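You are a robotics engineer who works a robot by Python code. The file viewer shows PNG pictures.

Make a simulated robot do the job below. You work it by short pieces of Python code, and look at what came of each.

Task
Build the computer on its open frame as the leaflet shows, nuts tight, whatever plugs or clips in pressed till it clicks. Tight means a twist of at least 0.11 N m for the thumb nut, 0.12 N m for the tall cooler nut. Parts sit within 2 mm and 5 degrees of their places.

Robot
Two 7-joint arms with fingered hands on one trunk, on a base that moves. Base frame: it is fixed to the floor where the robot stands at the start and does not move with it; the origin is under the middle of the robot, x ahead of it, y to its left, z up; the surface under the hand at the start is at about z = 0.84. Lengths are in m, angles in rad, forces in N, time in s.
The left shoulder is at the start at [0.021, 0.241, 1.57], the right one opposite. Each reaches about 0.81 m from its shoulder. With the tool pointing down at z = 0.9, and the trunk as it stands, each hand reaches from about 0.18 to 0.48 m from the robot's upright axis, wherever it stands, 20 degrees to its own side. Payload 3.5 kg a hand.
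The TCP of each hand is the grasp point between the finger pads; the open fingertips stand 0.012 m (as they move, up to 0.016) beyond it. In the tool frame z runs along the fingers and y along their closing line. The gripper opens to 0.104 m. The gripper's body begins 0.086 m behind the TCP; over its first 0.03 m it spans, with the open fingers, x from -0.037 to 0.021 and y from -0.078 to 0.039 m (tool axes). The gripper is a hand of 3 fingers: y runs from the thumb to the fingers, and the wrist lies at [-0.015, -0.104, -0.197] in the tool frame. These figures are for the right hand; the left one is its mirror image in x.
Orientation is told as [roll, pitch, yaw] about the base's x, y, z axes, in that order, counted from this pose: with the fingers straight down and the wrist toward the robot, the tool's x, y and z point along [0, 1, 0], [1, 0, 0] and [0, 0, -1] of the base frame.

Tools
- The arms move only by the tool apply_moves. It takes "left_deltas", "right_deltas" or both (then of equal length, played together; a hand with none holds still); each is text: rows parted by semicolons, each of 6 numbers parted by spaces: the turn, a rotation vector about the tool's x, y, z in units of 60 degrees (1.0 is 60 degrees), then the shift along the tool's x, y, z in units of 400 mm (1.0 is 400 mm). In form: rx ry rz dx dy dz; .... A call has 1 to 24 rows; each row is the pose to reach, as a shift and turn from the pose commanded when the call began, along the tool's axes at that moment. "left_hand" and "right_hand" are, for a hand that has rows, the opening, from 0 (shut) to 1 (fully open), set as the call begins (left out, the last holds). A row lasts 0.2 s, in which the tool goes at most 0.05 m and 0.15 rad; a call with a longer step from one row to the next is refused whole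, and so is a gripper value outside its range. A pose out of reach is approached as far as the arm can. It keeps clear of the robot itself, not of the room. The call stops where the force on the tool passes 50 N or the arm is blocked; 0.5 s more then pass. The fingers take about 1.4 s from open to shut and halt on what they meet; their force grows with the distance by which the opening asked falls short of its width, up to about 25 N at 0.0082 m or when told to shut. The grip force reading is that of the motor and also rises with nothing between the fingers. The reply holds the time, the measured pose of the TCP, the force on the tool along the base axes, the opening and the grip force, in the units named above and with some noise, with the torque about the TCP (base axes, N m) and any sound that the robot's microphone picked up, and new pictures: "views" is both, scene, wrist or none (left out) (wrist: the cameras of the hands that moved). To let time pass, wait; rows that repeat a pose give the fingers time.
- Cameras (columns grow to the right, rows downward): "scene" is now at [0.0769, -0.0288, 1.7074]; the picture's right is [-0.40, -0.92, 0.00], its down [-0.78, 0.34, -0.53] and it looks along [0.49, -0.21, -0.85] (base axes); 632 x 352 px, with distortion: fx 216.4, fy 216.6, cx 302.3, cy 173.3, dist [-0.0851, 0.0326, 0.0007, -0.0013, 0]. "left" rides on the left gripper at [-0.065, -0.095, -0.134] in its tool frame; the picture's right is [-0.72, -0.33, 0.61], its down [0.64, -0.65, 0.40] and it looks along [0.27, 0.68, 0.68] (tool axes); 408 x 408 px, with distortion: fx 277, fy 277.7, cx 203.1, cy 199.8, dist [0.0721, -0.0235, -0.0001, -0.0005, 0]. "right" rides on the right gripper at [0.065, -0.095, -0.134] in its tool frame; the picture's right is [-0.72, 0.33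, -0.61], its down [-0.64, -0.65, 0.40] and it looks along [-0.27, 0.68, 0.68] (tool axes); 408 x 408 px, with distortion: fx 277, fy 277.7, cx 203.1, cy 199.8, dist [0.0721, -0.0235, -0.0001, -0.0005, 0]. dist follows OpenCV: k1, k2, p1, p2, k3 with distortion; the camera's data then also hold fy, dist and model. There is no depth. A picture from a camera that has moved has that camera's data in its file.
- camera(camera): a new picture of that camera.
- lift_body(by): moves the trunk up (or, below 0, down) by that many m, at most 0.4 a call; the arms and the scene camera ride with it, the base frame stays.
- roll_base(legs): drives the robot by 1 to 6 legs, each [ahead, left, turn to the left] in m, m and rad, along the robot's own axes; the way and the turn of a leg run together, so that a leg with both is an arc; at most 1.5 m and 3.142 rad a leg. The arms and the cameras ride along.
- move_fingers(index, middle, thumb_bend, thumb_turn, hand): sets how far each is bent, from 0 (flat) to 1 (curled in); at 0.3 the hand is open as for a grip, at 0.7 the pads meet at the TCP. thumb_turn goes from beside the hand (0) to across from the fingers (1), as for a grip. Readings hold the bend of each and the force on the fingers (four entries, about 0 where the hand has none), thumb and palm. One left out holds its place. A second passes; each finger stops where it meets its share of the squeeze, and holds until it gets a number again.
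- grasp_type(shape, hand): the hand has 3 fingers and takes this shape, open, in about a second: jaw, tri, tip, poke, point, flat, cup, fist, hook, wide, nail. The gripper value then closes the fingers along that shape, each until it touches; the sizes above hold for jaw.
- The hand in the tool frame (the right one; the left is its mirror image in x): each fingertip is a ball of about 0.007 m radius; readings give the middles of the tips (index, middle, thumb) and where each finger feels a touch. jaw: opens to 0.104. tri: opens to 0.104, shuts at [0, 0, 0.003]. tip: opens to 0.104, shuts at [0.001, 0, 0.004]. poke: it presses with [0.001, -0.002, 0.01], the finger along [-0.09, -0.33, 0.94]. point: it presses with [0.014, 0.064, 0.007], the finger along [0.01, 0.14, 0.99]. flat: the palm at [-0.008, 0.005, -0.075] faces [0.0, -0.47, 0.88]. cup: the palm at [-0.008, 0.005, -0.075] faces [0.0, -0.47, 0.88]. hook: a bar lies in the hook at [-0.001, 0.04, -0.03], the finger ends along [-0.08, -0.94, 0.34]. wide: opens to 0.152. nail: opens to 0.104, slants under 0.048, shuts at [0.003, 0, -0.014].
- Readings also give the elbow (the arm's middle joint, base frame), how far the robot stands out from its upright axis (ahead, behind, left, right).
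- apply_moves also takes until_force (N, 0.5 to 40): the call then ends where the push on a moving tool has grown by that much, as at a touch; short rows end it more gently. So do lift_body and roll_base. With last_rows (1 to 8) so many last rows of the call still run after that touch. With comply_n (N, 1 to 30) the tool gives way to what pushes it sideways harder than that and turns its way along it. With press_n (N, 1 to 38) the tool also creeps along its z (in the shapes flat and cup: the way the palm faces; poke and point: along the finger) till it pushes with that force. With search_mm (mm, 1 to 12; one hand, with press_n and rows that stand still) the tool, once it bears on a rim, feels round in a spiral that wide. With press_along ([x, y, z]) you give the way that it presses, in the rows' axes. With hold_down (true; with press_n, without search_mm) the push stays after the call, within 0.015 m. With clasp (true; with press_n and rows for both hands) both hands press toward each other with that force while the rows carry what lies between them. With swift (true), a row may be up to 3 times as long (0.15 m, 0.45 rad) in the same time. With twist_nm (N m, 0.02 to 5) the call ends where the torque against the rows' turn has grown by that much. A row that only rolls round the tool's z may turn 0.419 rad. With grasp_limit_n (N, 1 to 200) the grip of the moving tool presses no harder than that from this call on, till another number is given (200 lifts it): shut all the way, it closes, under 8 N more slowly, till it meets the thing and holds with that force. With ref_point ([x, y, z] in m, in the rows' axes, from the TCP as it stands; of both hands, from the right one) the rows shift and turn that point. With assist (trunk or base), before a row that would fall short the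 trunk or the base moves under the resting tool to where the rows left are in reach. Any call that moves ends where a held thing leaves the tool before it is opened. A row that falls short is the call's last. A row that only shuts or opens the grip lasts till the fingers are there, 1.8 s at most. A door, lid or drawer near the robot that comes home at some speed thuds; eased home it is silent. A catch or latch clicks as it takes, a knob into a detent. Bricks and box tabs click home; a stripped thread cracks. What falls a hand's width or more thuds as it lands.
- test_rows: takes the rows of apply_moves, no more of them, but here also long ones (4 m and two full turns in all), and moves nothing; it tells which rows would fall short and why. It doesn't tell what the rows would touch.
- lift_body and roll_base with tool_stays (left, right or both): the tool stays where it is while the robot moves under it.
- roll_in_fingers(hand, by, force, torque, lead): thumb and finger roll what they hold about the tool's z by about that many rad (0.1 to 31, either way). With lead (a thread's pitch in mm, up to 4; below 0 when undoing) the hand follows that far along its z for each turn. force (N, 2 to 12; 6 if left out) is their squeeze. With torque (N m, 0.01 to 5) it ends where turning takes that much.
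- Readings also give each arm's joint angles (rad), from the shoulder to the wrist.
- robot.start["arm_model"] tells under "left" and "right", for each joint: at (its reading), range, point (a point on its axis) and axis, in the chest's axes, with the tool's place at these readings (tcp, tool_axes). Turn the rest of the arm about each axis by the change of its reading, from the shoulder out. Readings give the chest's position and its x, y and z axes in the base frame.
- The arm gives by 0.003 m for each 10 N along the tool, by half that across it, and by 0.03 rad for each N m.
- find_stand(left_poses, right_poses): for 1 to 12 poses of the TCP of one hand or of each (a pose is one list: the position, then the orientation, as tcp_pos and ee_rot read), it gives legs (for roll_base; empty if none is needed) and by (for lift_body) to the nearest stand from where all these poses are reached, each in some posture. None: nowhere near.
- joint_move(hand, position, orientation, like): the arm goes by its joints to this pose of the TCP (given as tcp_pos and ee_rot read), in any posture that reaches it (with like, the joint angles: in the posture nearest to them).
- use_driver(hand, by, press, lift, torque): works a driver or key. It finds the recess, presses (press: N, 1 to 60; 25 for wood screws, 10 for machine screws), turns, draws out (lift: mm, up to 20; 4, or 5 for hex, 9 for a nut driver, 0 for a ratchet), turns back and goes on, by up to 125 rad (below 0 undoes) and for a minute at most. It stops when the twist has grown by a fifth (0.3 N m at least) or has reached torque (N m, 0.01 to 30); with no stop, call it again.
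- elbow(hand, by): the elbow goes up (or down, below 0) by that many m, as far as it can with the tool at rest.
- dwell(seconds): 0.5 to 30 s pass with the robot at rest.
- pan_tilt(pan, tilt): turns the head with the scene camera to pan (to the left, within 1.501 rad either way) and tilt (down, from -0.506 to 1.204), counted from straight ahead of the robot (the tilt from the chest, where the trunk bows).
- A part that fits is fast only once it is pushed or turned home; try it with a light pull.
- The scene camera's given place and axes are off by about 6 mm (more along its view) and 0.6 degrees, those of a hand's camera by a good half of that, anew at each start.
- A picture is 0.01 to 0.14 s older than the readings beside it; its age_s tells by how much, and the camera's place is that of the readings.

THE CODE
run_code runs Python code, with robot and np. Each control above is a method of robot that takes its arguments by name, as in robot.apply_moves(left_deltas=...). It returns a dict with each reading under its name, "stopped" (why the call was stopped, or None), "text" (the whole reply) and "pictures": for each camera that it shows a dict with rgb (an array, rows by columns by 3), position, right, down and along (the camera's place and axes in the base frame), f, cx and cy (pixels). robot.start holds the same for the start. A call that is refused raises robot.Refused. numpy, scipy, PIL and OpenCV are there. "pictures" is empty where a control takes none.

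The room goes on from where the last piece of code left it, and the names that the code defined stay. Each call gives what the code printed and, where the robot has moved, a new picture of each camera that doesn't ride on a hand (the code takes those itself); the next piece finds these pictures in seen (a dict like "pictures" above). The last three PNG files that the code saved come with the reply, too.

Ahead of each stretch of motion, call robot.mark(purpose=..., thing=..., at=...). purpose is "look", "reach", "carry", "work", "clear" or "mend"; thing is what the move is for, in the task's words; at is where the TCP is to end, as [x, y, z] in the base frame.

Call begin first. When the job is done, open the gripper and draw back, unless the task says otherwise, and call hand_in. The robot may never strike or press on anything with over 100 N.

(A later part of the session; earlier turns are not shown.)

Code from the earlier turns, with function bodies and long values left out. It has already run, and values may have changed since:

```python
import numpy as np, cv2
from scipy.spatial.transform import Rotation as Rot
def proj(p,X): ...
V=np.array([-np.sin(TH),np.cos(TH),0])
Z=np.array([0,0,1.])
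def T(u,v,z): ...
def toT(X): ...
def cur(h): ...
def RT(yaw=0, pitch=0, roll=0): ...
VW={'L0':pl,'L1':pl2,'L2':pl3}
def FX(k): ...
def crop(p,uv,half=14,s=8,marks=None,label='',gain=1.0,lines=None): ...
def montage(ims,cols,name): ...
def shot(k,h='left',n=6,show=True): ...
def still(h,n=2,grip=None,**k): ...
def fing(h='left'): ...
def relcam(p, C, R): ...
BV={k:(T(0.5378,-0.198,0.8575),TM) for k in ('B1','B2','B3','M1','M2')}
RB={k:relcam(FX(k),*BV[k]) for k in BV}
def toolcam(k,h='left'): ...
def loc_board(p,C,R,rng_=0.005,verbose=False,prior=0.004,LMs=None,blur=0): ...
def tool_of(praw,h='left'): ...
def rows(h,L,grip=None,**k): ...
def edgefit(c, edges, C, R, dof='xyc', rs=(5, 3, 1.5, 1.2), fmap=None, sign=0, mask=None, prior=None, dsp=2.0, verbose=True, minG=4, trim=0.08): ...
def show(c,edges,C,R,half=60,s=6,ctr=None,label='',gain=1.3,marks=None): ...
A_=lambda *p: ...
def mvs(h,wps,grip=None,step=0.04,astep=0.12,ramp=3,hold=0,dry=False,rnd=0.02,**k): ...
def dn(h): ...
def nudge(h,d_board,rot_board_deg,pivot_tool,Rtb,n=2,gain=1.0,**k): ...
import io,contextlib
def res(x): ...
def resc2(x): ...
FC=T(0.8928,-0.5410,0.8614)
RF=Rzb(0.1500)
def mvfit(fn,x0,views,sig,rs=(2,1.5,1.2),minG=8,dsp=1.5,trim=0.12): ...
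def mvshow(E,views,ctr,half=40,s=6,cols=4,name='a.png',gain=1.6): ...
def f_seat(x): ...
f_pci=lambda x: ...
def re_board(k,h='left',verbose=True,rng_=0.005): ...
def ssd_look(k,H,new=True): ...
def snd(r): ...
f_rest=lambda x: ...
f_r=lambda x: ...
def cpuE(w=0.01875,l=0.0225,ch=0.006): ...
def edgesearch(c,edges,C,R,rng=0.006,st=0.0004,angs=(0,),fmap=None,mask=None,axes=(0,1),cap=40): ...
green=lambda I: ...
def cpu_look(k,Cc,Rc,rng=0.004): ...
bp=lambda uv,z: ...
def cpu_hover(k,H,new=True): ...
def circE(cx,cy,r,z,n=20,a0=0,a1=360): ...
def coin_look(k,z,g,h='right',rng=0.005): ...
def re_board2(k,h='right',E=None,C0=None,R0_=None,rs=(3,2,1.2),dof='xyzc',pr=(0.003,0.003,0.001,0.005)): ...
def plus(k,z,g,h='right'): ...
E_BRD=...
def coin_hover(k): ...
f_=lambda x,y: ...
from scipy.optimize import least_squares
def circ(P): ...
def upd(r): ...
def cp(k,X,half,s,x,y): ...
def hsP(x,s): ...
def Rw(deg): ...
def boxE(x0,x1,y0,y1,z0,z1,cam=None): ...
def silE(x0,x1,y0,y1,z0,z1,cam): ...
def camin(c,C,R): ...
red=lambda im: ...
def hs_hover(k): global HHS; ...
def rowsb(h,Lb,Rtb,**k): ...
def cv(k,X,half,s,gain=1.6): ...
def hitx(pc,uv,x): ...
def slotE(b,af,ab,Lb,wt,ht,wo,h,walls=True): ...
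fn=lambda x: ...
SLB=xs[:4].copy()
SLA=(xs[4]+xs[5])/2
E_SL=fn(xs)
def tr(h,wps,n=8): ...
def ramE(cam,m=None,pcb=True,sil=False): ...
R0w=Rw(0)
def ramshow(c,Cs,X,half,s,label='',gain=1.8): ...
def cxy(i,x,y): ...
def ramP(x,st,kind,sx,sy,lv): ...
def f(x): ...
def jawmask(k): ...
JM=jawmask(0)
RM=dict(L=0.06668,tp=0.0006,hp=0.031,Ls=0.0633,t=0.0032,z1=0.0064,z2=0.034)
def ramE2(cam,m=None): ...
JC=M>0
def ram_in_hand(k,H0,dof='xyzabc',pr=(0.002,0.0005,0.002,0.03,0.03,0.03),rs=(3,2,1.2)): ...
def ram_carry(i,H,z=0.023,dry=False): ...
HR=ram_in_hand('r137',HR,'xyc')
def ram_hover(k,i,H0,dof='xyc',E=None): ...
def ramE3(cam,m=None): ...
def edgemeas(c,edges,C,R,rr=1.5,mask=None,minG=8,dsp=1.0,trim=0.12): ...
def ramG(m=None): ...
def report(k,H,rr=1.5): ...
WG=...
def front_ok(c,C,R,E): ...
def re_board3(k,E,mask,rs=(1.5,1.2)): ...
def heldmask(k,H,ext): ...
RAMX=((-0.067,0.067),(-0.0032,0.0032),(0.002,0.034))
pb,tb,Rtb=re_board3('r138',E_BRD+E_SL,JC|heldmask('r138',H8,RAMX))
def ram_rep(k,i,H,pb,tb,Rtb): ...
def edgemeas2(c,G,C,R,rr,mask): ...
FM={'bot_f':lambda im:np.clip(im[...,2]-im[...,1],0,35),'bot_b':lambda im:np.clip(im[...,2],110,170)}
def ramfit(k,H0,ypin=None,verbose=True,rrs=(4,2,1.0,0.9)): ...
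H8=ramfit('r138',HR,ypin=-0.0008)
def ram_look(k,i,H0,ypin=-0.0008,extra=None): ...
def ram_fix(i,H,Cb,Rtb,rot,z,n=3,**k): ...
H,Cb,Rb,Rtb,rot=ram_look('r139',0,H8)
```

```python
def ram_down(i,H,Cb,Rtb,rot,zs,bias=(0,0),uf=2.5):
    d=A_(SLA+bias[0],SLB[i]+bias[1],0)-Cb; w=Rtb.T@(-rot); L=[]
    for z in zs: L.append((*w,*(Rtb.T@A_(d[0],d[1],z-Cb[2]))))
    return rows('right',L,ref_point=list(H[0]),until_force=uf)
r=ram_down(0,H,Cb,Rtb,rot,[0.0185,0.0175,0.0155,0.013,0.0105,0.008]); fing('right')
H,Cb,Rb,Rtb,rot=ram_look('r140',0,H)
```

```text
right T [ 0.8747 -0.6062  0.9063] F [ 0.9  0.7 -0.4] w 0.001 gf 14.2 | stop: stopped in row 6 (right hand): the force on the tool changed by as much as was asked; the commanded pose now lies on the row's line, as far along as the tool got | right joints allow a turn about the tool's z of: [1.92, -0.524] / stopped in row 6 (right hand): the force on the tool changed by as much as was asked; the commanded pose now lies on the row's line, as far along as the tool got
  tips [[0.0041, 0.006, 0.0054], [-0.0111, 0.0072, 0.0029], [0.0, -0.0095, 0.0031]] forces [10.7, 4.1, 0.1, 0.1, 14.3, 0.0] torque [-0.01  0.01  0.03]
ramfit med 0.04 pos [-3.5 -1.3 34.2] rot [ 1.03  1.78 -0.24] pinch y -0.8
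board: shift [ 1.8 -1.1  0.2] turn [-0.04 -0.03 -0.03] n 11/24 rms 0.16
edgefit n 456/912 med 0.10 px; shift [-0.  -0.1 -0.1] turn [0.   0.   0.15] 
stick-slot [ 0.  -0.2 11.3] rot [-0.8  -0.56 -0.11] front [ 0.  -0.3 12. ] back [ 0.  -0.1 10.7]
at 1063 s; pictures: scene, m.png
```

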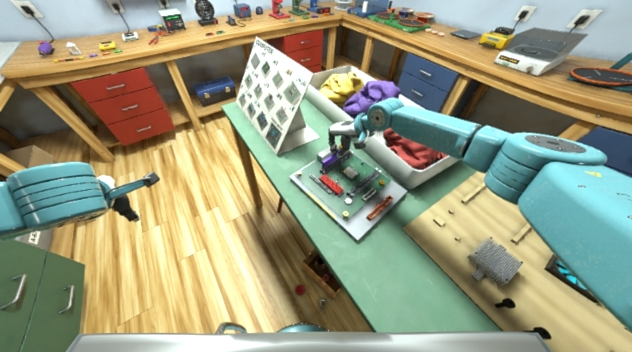

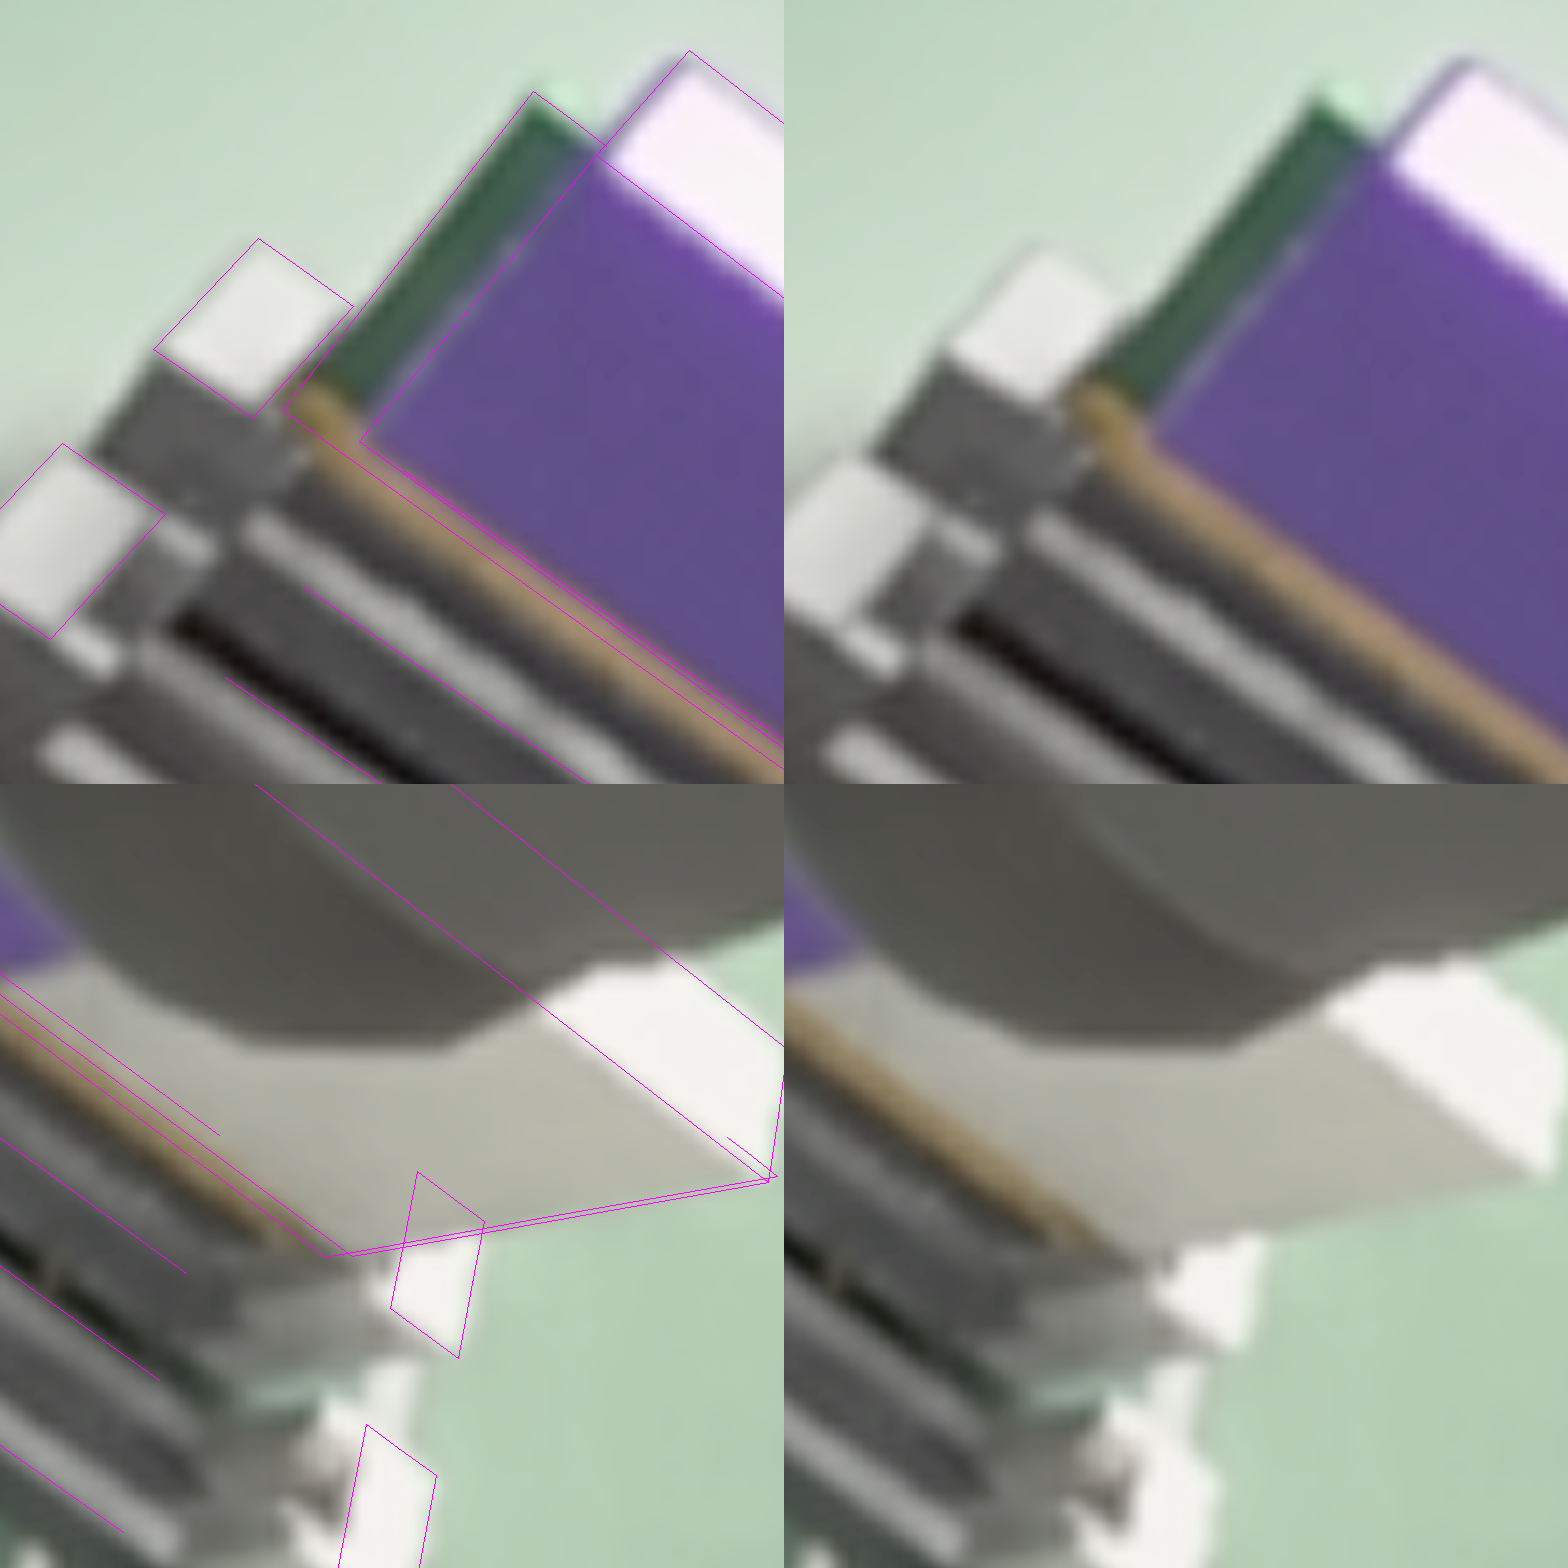

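```python
robot.mark(purpose='work',thing='RAM stick',at=list(cur('right')[0]-0.010*Z))
r=ram_down(0,H,Cb,Rtb,rot*A_(0.7,0.5,0),[0.009,0.0065,0.004,0.002,0.0,-0.0015],uf=8); fing('right')
H,Cb,Rb,Rtb,rot=ram_look('r141',0,H)
```

```text
right T [ 0.8735 -0.6059  0.9007] F [-1.6 -0.3  0.9] w 0.0015 gf 13.7 | stop: stopped in row 6 (right hand): the force on the tool changed by as much as was asked; the commanded pose now lies on the row's line, as far along as the tool got | right joints allow a turn about the tool's z of: [1.745, -0.524] / stopped in row 6 (right hand): the force on the tool changed by as much as was asked; the commanded pose now lies on the row's line, as far along as the tool got
  tips [[0.0085, 0.0057, 0.0043], [-0.0111, 0.0072, 0.0029], [0.0014, -0.0102, 0.0023]] forces [10.3, 3.9, 0.0, 0.0, 14.2, 0.0] torque [ 0.    0.   -0.03]
ramfit med 0.06 pos [-2.  -1.7 33.2] rot [0.91 2.57 0.23] pinch y -1.2
board: shift [ 1.1 -1.4  1.5] turn [-0.02  0.01 -0.01] n 11/24 rms 0.19
edgefit n 378/897 med 0.08 px; shift [-0.  -0.1 -0.2] turn [0.   0.   0.15] 
stick-slot [0.3 0.2 6.3] rot [-0.29  0.4   0.17] front [0.3 0.4 5.9] back [0.3 0.  6.8]
at 1064 s; pictures: scene, m.png
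```

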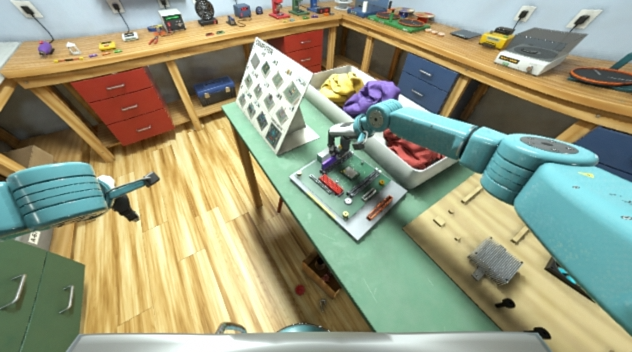

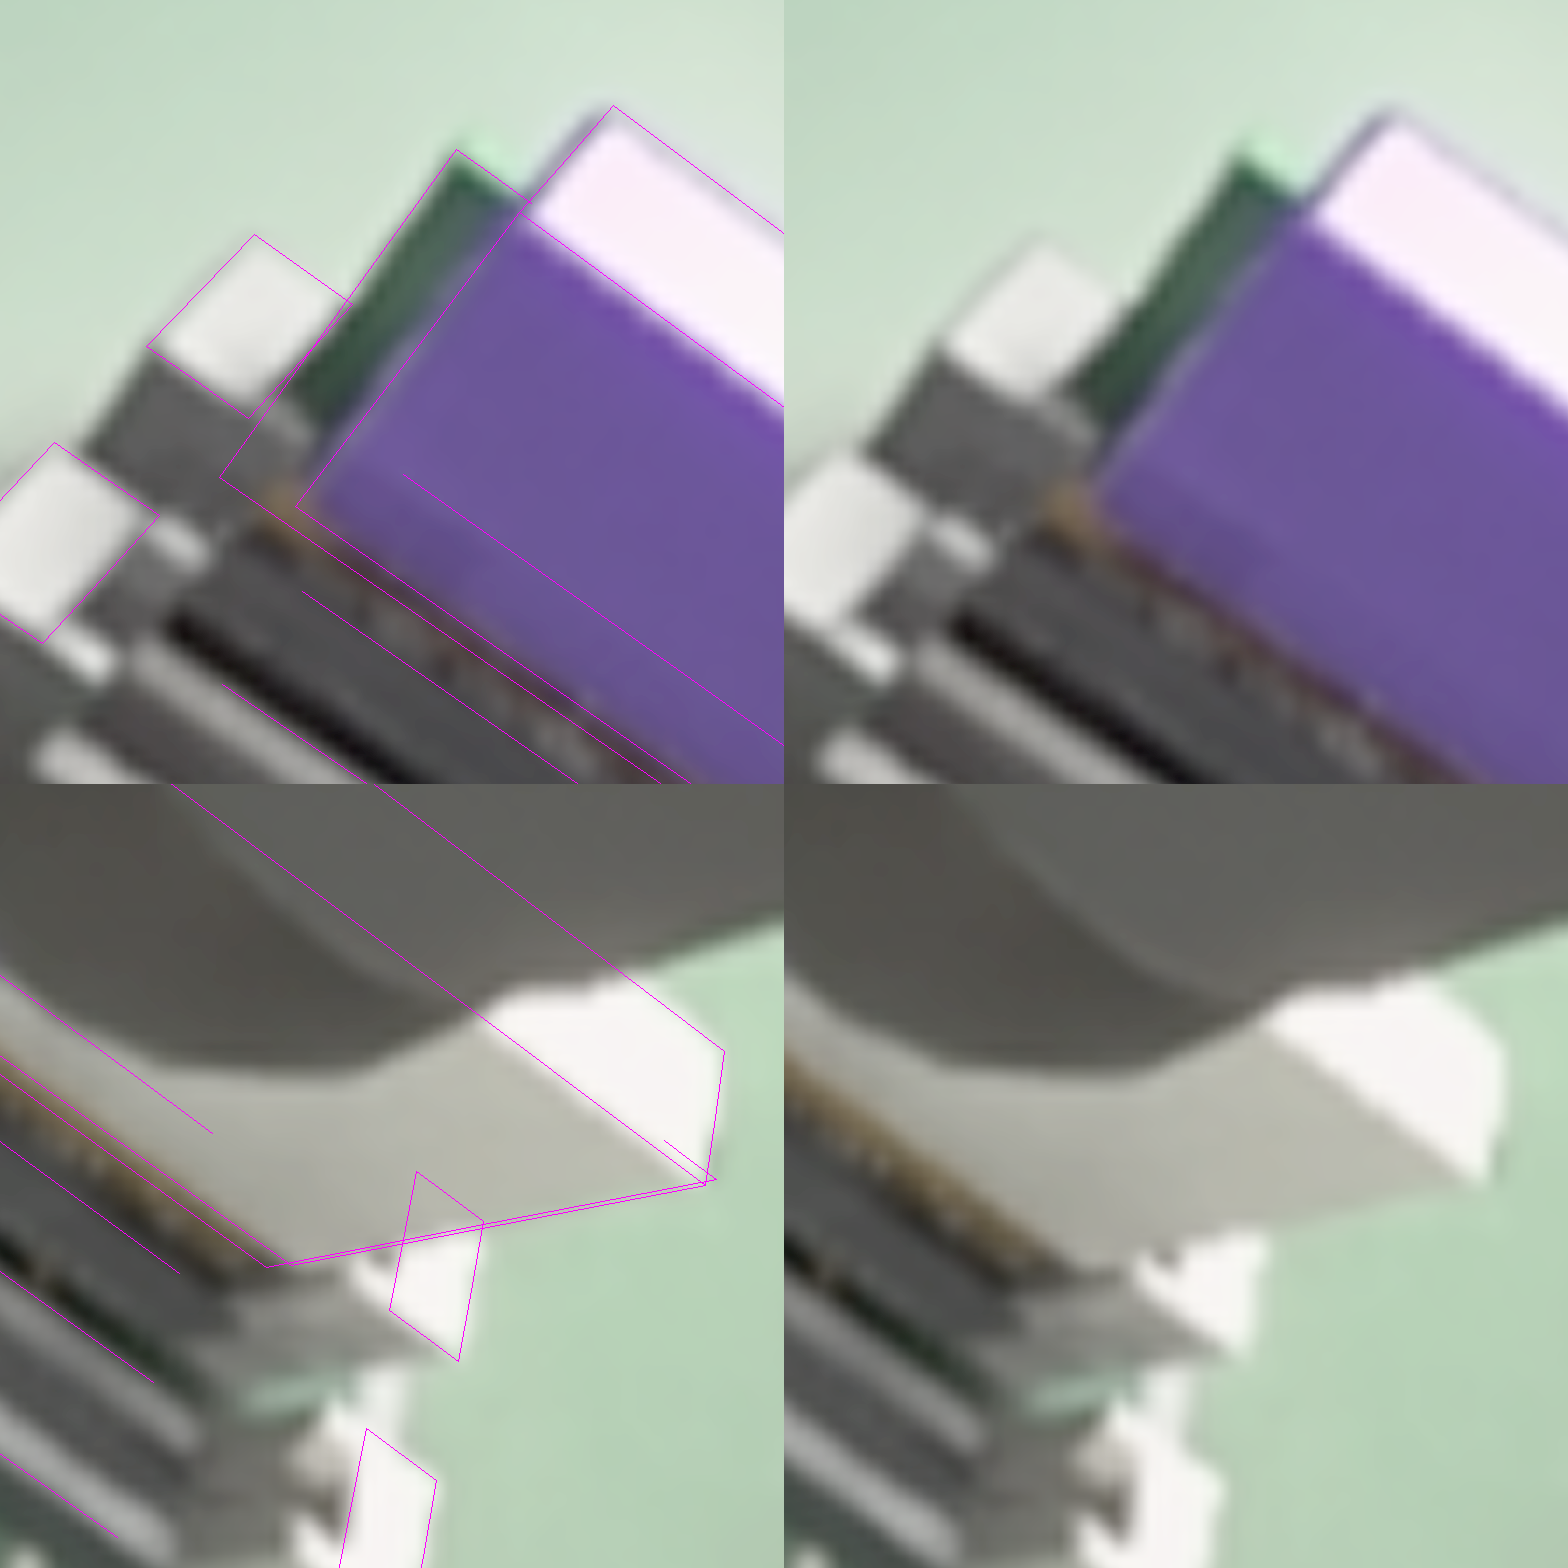

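```python
r=still('right',n=8,grip=0.0,grasp_limit_n=24,press_n=18,press_along=dn('right')); fing('right')
H,Cb,Rb,Rtb,rot=ram_look('r142',0,H)
```

```text
>>>> heard: snap
right T [ 0.8753 -0.6052  0.8929] F [-0.1 -1.2  4.7] w 0.0001 gf 24.4 | stop: None | right joints allow a turn about the tool's z of: [0.0, -0.524] / heard: snap
  tips [[0.0045, 0.0036, 0.0046], [-0.0094, 0.005, 0.0028], [0.0005, -0.0047, 0.0015]] forces [14.2, 5.6, 0.0, 0.0, 20.3, 0.0] torque [ 0.19 -0.01  0.  ]
ramfit med 0.29 pos [-1.3 -3.7 28.1] rot [ 6.33 -0.88  1.39] pinch y -0.5
board: shift [ 2.5 -0.1  0.3] turn [ 0.   -0.05  0.02] n 11/24 rms 0.22
edgefit n 368/920 med 0.08 px; shift [-0.  -0.1 -0.2] turn [0.   0.   0.17] 
stick-slot [1.3 2.7 4. ] rot [ 4.48 -2.96  1.51] front [1.2 4.3 7.5] back [1.4 1.1 0.5]
at 1067 s; pictures: scene, m.png
```

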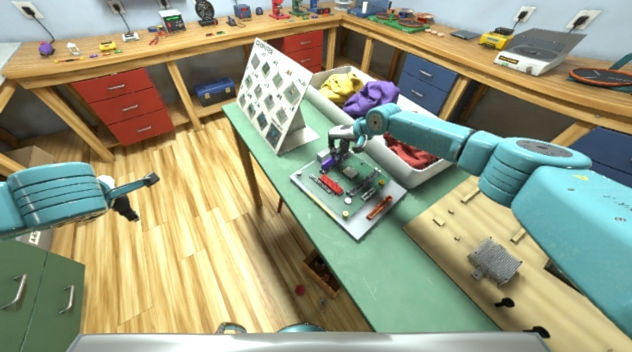

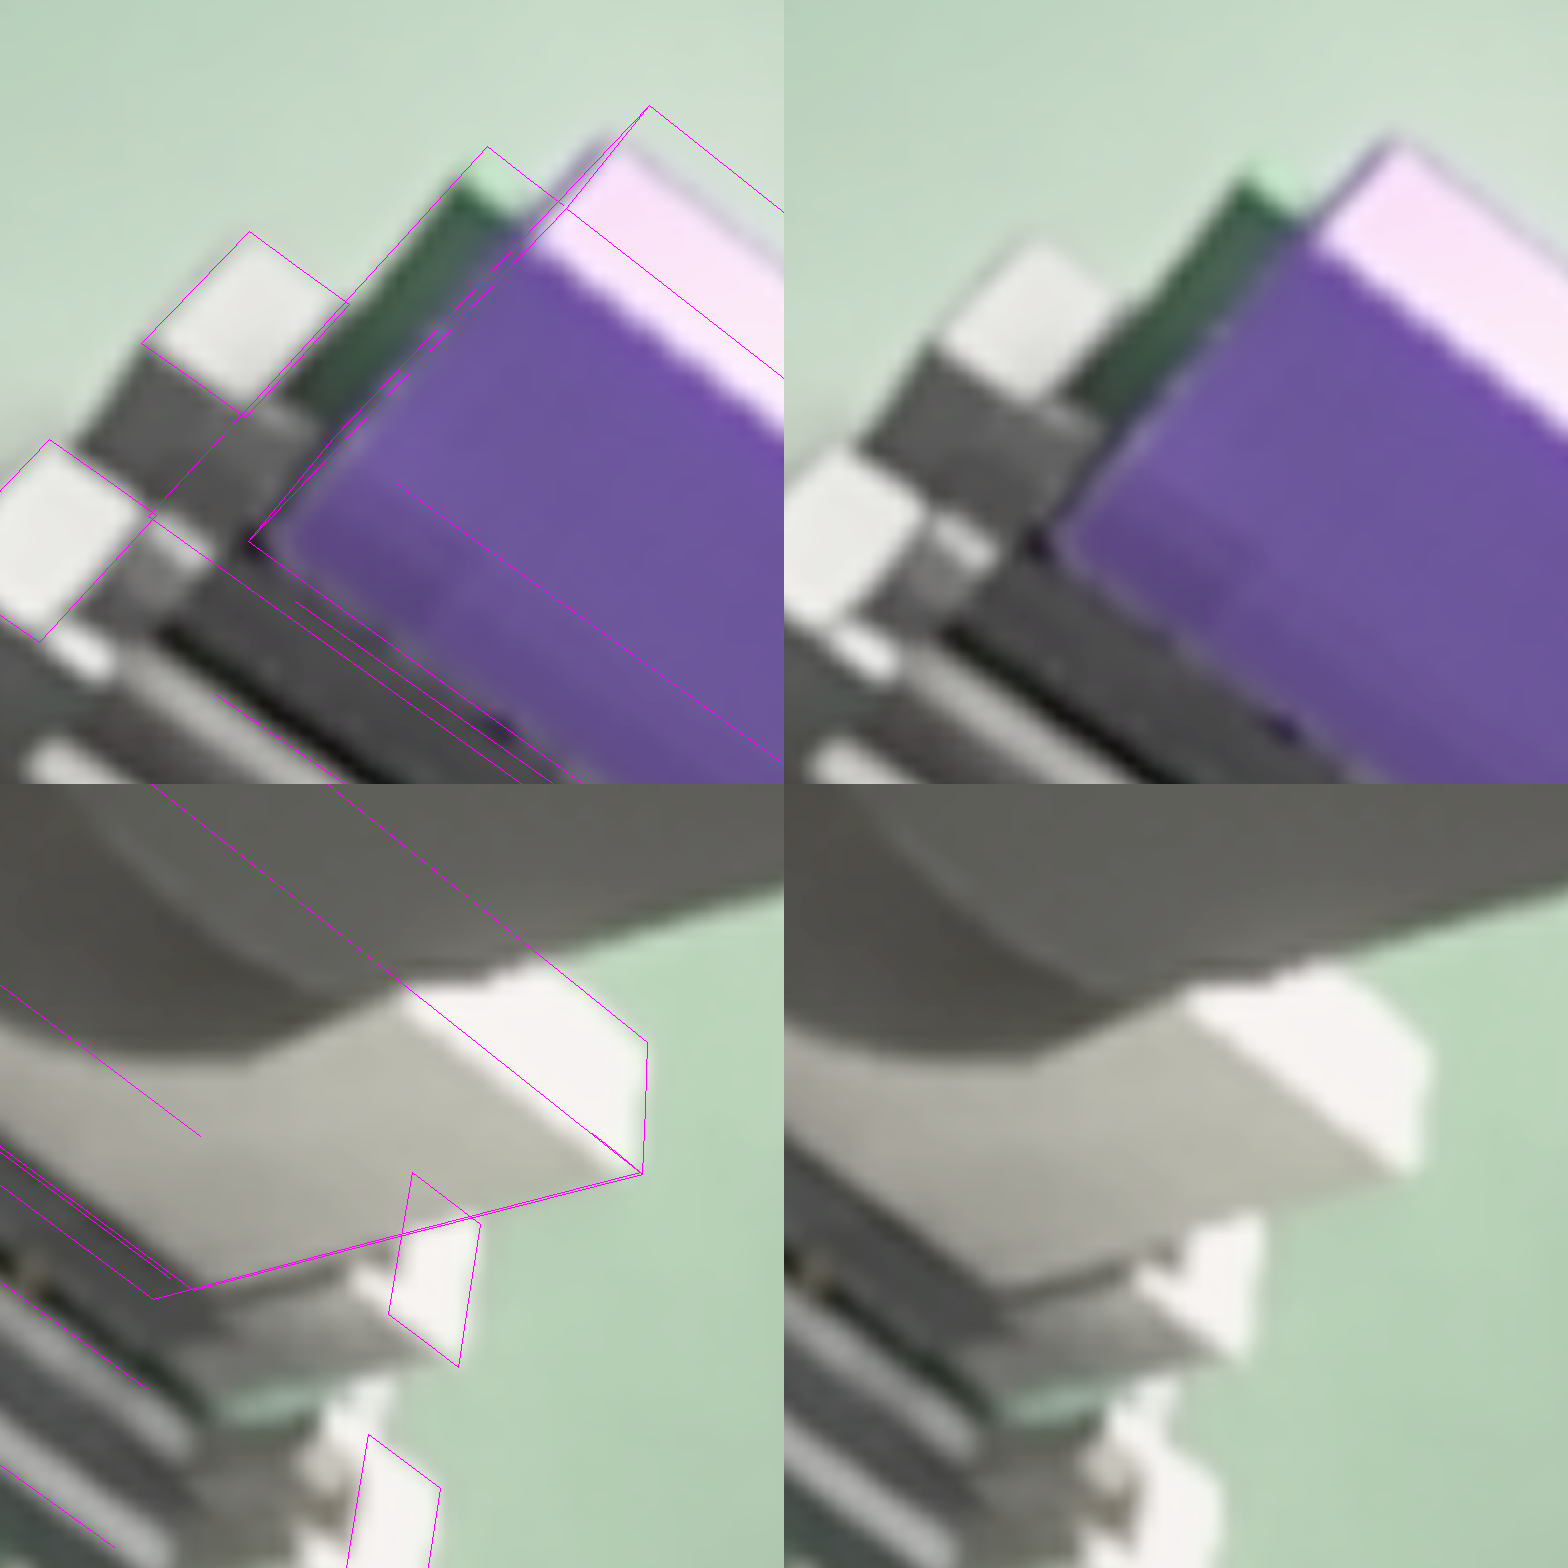

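```python
def ram_seated(k,i,mask=JC):
    pb=RB[k]; G=[g[1:] for g in ramG() if g[0] in('top_near_f','bot_f','bot_b','end_b','top_near_b','top_end_b')]+[(A_(RM['L'],RM['tp'],0.018),A_(RM['L'],RM['tp'],0.031))]
    C,R=edgefit(pb,G,A_(SLA,SLB[i],0.0025),np.eye(3),'xzab',rs=(2.5,1.5,1.0),mask=mask,minG=8); print('seated pose',((C-A_(SLA,SLB[i],0))*1e3).round(1),np.degrees(Rot.from_matrix(R).as_rotvec()).round(2)); return C,R
C_,R_=ram_seated('r142',0)
show(RB['r142'],ramE(camin(RB['r142'],C_,R_)),C_,R_,125,6,ctr=(0,0,0.015),gain=1.6).save('m.png')
```

```text
edgefit n 119/146 med 0.10 px; shift [ 0.  0. -2.] turn [ 2.3  -0.04  0.  ] per edge [-0.1, 0.1, 0.0, 0.2, -0.4, -0.0, -0.1]
seated pose [0.  0.  0.5] [ 2.3  -0.04  0.  ]
at 1067 s; pictures: m.png
```

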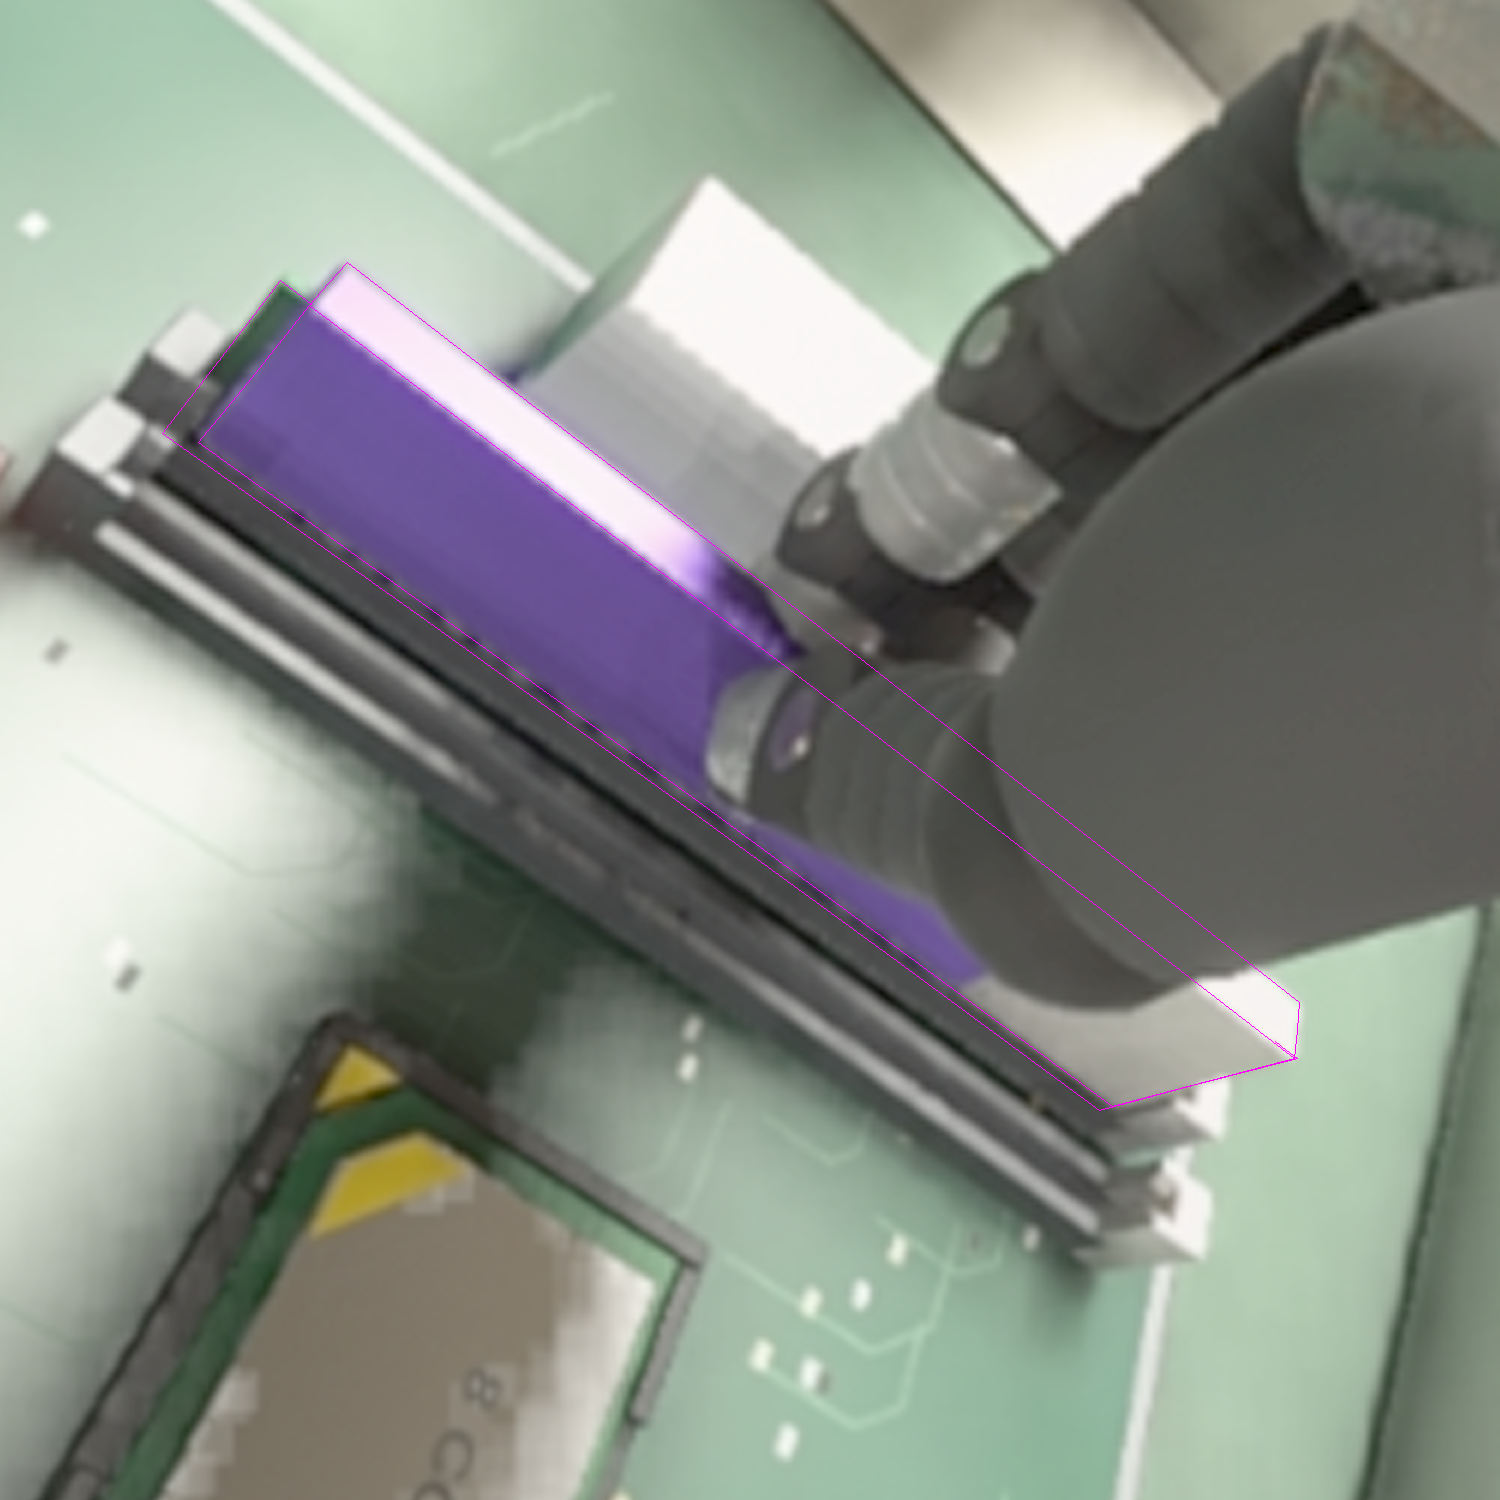

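```python
def ram_go(vv,yaw=90,z=0.905):
    p,R=cur('right')
    robot.mark(purpose='reach',thing='RAM stick',at=list(T(0.769,vv,0.8805)))
    return mvs('right',[(p+0.035*Z,R),(T(0.86,-0.44,0.945),RT(97)),(T(0.815,-0.27,0.945),RT(94)),(T(0.775,-0.07,0.94),RT(91)),(T(0.769,vv-0.015,0.93),RT(90)),(T(0.769,vv-0.001,z),RT(90))],step=0.048)
p,R=cur('right'); robot.mark(purpose='clear',thing='RAM stick 1',at=list(p+0.035*Z))
r=still('right',n=2,grip=0.2); fing('right')
r=ram_go(0.110)
def ram_on_mat(k,C0,R0_=None,mask=JM):
    c=shot(k,'right',n=8); R0_=R0w if R0_ is None else R0_
    G=[g[1:] for g in ramG() if g[0] in('pcb_end','top_near_f','bot_f')]
    if R0_ is not R0w: pass
    C1,R1=edgesearch(c,G,C0,R0_,rng=0.005,st=0.0005,mask=mask)
    C1,R1=edgefit(c,G,C1,R1,'xyc',rs=(2,1.2),mask=mask,minG=8,prior=[0.003,0.003,0.004])
    pt,Rt=tool_of(VW[k],'right'); ts=R1.T@(pt-C1); Rts=R1.T@Rt
    print('stick',toT(C1),'tool in stick frame',(ts*1e3).round(1),np.degrees(Rot.from_matrix(Rts@np.diag([1,-1,-1])).as_rotvec()).round(2))
    show(c,ramE(camin(c,C1,R1)),C1,R1,100,6,ctr=(0.02,0,0.02),gain=1.8).save('m.png'); return C1,R1,ts,Rts
C1,R1,ts,Rts=ram_on_mat('r143',T(0.7682,0.1101,0.8453))
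```

```text
right T [ 0.874  -0.6086  0.8984] F [0.3 0.3 5.1] w 0.0211 gf 0.0 | stop: None | right joints allow a turn about the tool's z of: [1.745, -0.524]
  tips [[0.0055, 0.0161, 0.0038], [-0.0111, 0.0171, 0.0028], [0.0003, -0.0179, 0.0032]] forces [0.1, 0.0, 0.0, 0.1, 0.0, 0.0] torque [0.09 0.05 0.01]
right T [0.7712 0.1122 0.9059] F [ 0.3  0.2 -0.4] w 0.021 gf 0.0 | stop: None | right joints allow a turn about the tool's z of: [1.745, -2.269]
   err mm [2.2 3.2 0.9] deg 1.33
edgefit n 84/84 med 0.02 px; shift [ 0.6 -0.   0. ] turn [ 0.    0.   -0.17] per edge [-0.0, -0.0, 0.0]
stick [0.7678 0.1081 0.8453] tool in stick frame [ 3.7  2.  62.8] [ 1.26 -0.34  0.57]
at 1074 s; pictures: scene, l.png, m.png
```

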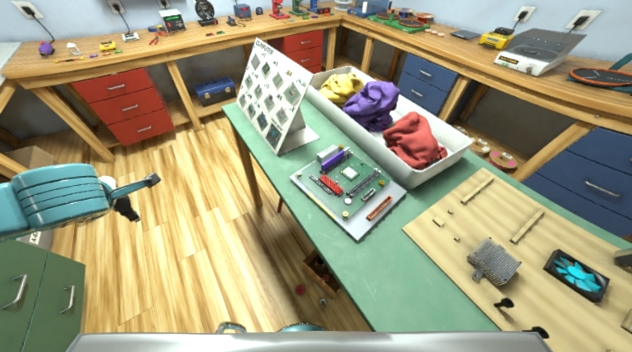

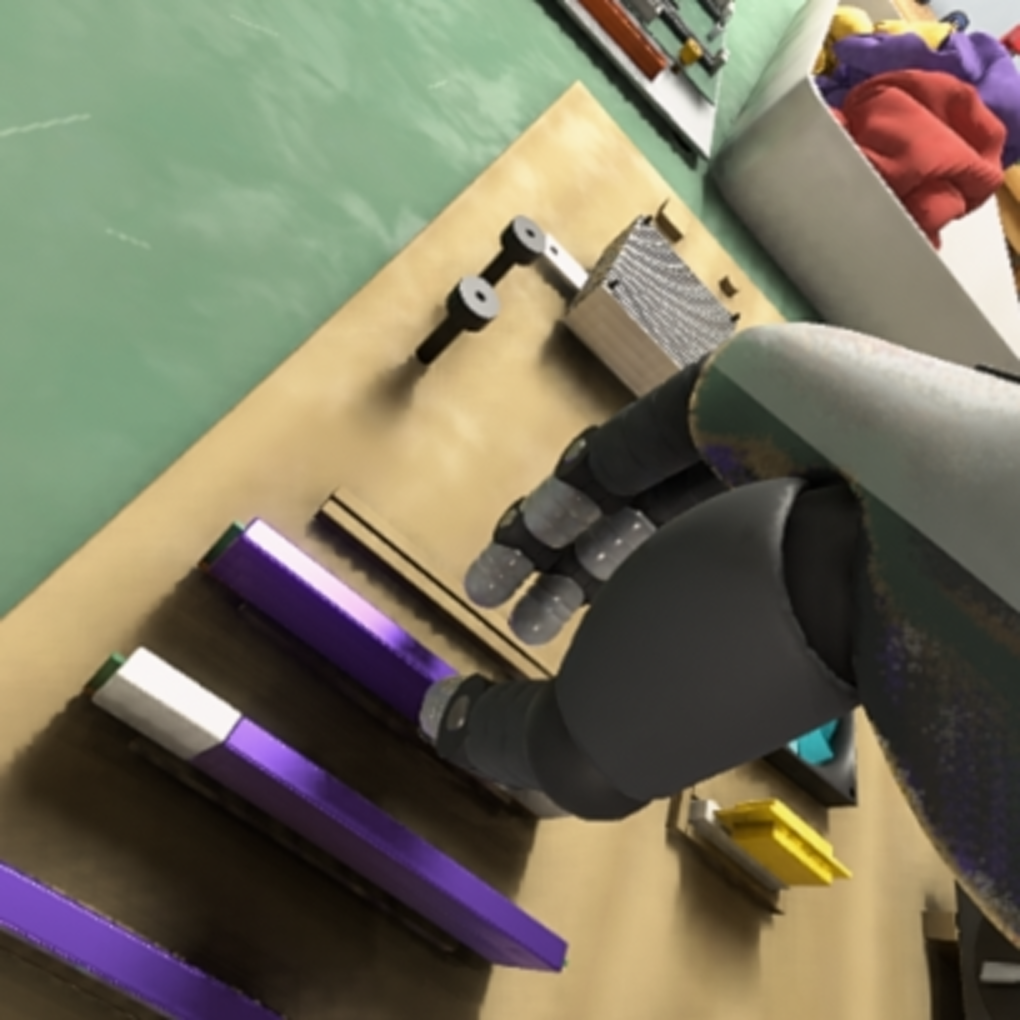

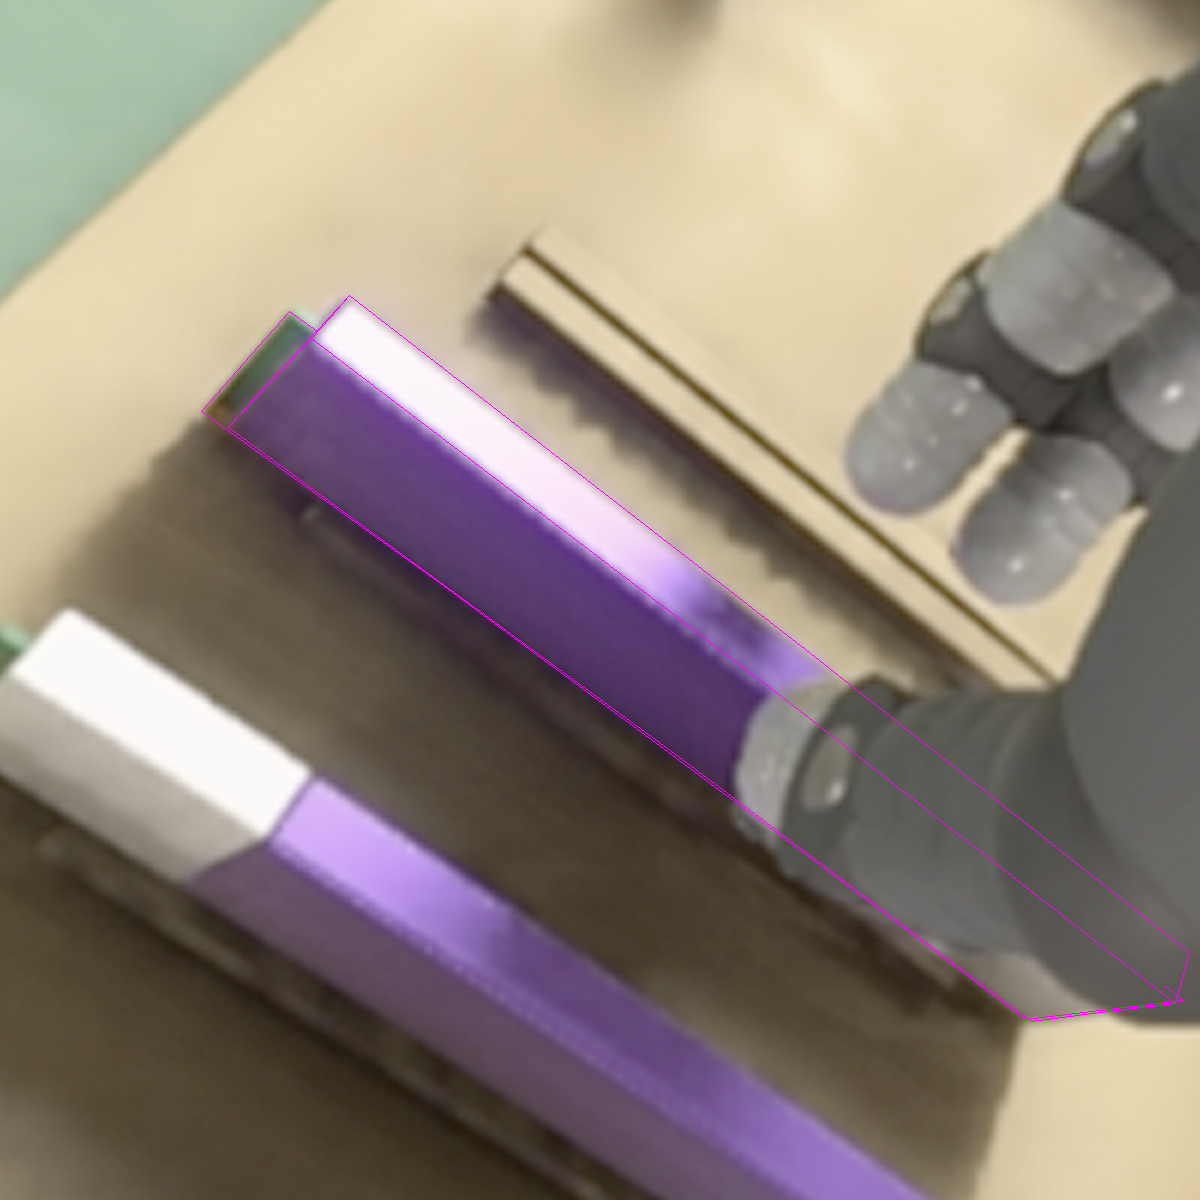

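```python
def ram_lower(ts,Rts,zt,zc=None,n=4):
    rot=np.degrees(Rot.from_matrix(Rts@np.diag([1,-1,-1])).as_rotvec()); z0=ts[2] if zc is None else zc
    d=A_(0.0012-ts[0],-0.0007-ts[1],zt-z0); w=Rts.T@(-rot)
    L=[(*(w*min(1,2*(j+1)/n)),*(Rts.T@A_(d[0]*min(1,2*(j+1)/n),d[1]*min(1,2*(j+1)/n),d[2]*(j+1)/n))) for j in range(n)]
    return rows('right',L,until_force=3)
r=ram_lower(ts,Rts,0.0353,zc=0.0617)
C1,R1,ts,Rts=ram_on_mat('r144',C1)
c=FX('r144'); C3=C1+0.0403*V
E3=[(A_(x0_,y,z),A_(x1_,y,z)) for x0_,x1_ in ((-0.0633,-0.02),(0.02,0.0633)) for y,z in((0.0032,0.034),(0.0032,0.0064))]+[(A_(-0.0633,0.0032,0.0064),A_(-0.0633,0.0032,0.034)),(A_(0.06668,0.0006,0.003),A_(0.06668,0.0006,0.031))]
C3n,_=edgefit(c,E3,C3,R1,'xyzc',rs=(3,1.5,1.0),mask=JM,minG=8); print(toT(C3n))
```

```text
right T [0.765  0.1115 0.8804] F [-0.5  0.2  0. ] w 0.021 gf 0.0 | stop: None | right joints allow a turn about the tool's z of: [1.745, -2.269]
edgefit n 97/97 med 0.03 px; shift [0.5 0.3 0. ] turn [ 0.    0.   -0.18] per edge [0.0, 0.0, 0.0]
stick [0.7674 0.1099 0.8453] tool in stick frame [-1.3 -0.2 37.2] [ 0.16  0.4  -0.34]
edgefit n 180/183 med 0.19 px; shift [0.1 0.5 1.4] turn [0.   0.   0.16] per edge [0.2, -0.4, -0.1, 0.1, -0.0, -0.0]
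[0.7675 0.1506 0.8467]
at 1075 s; pictures: scene, l.png, m.png
```

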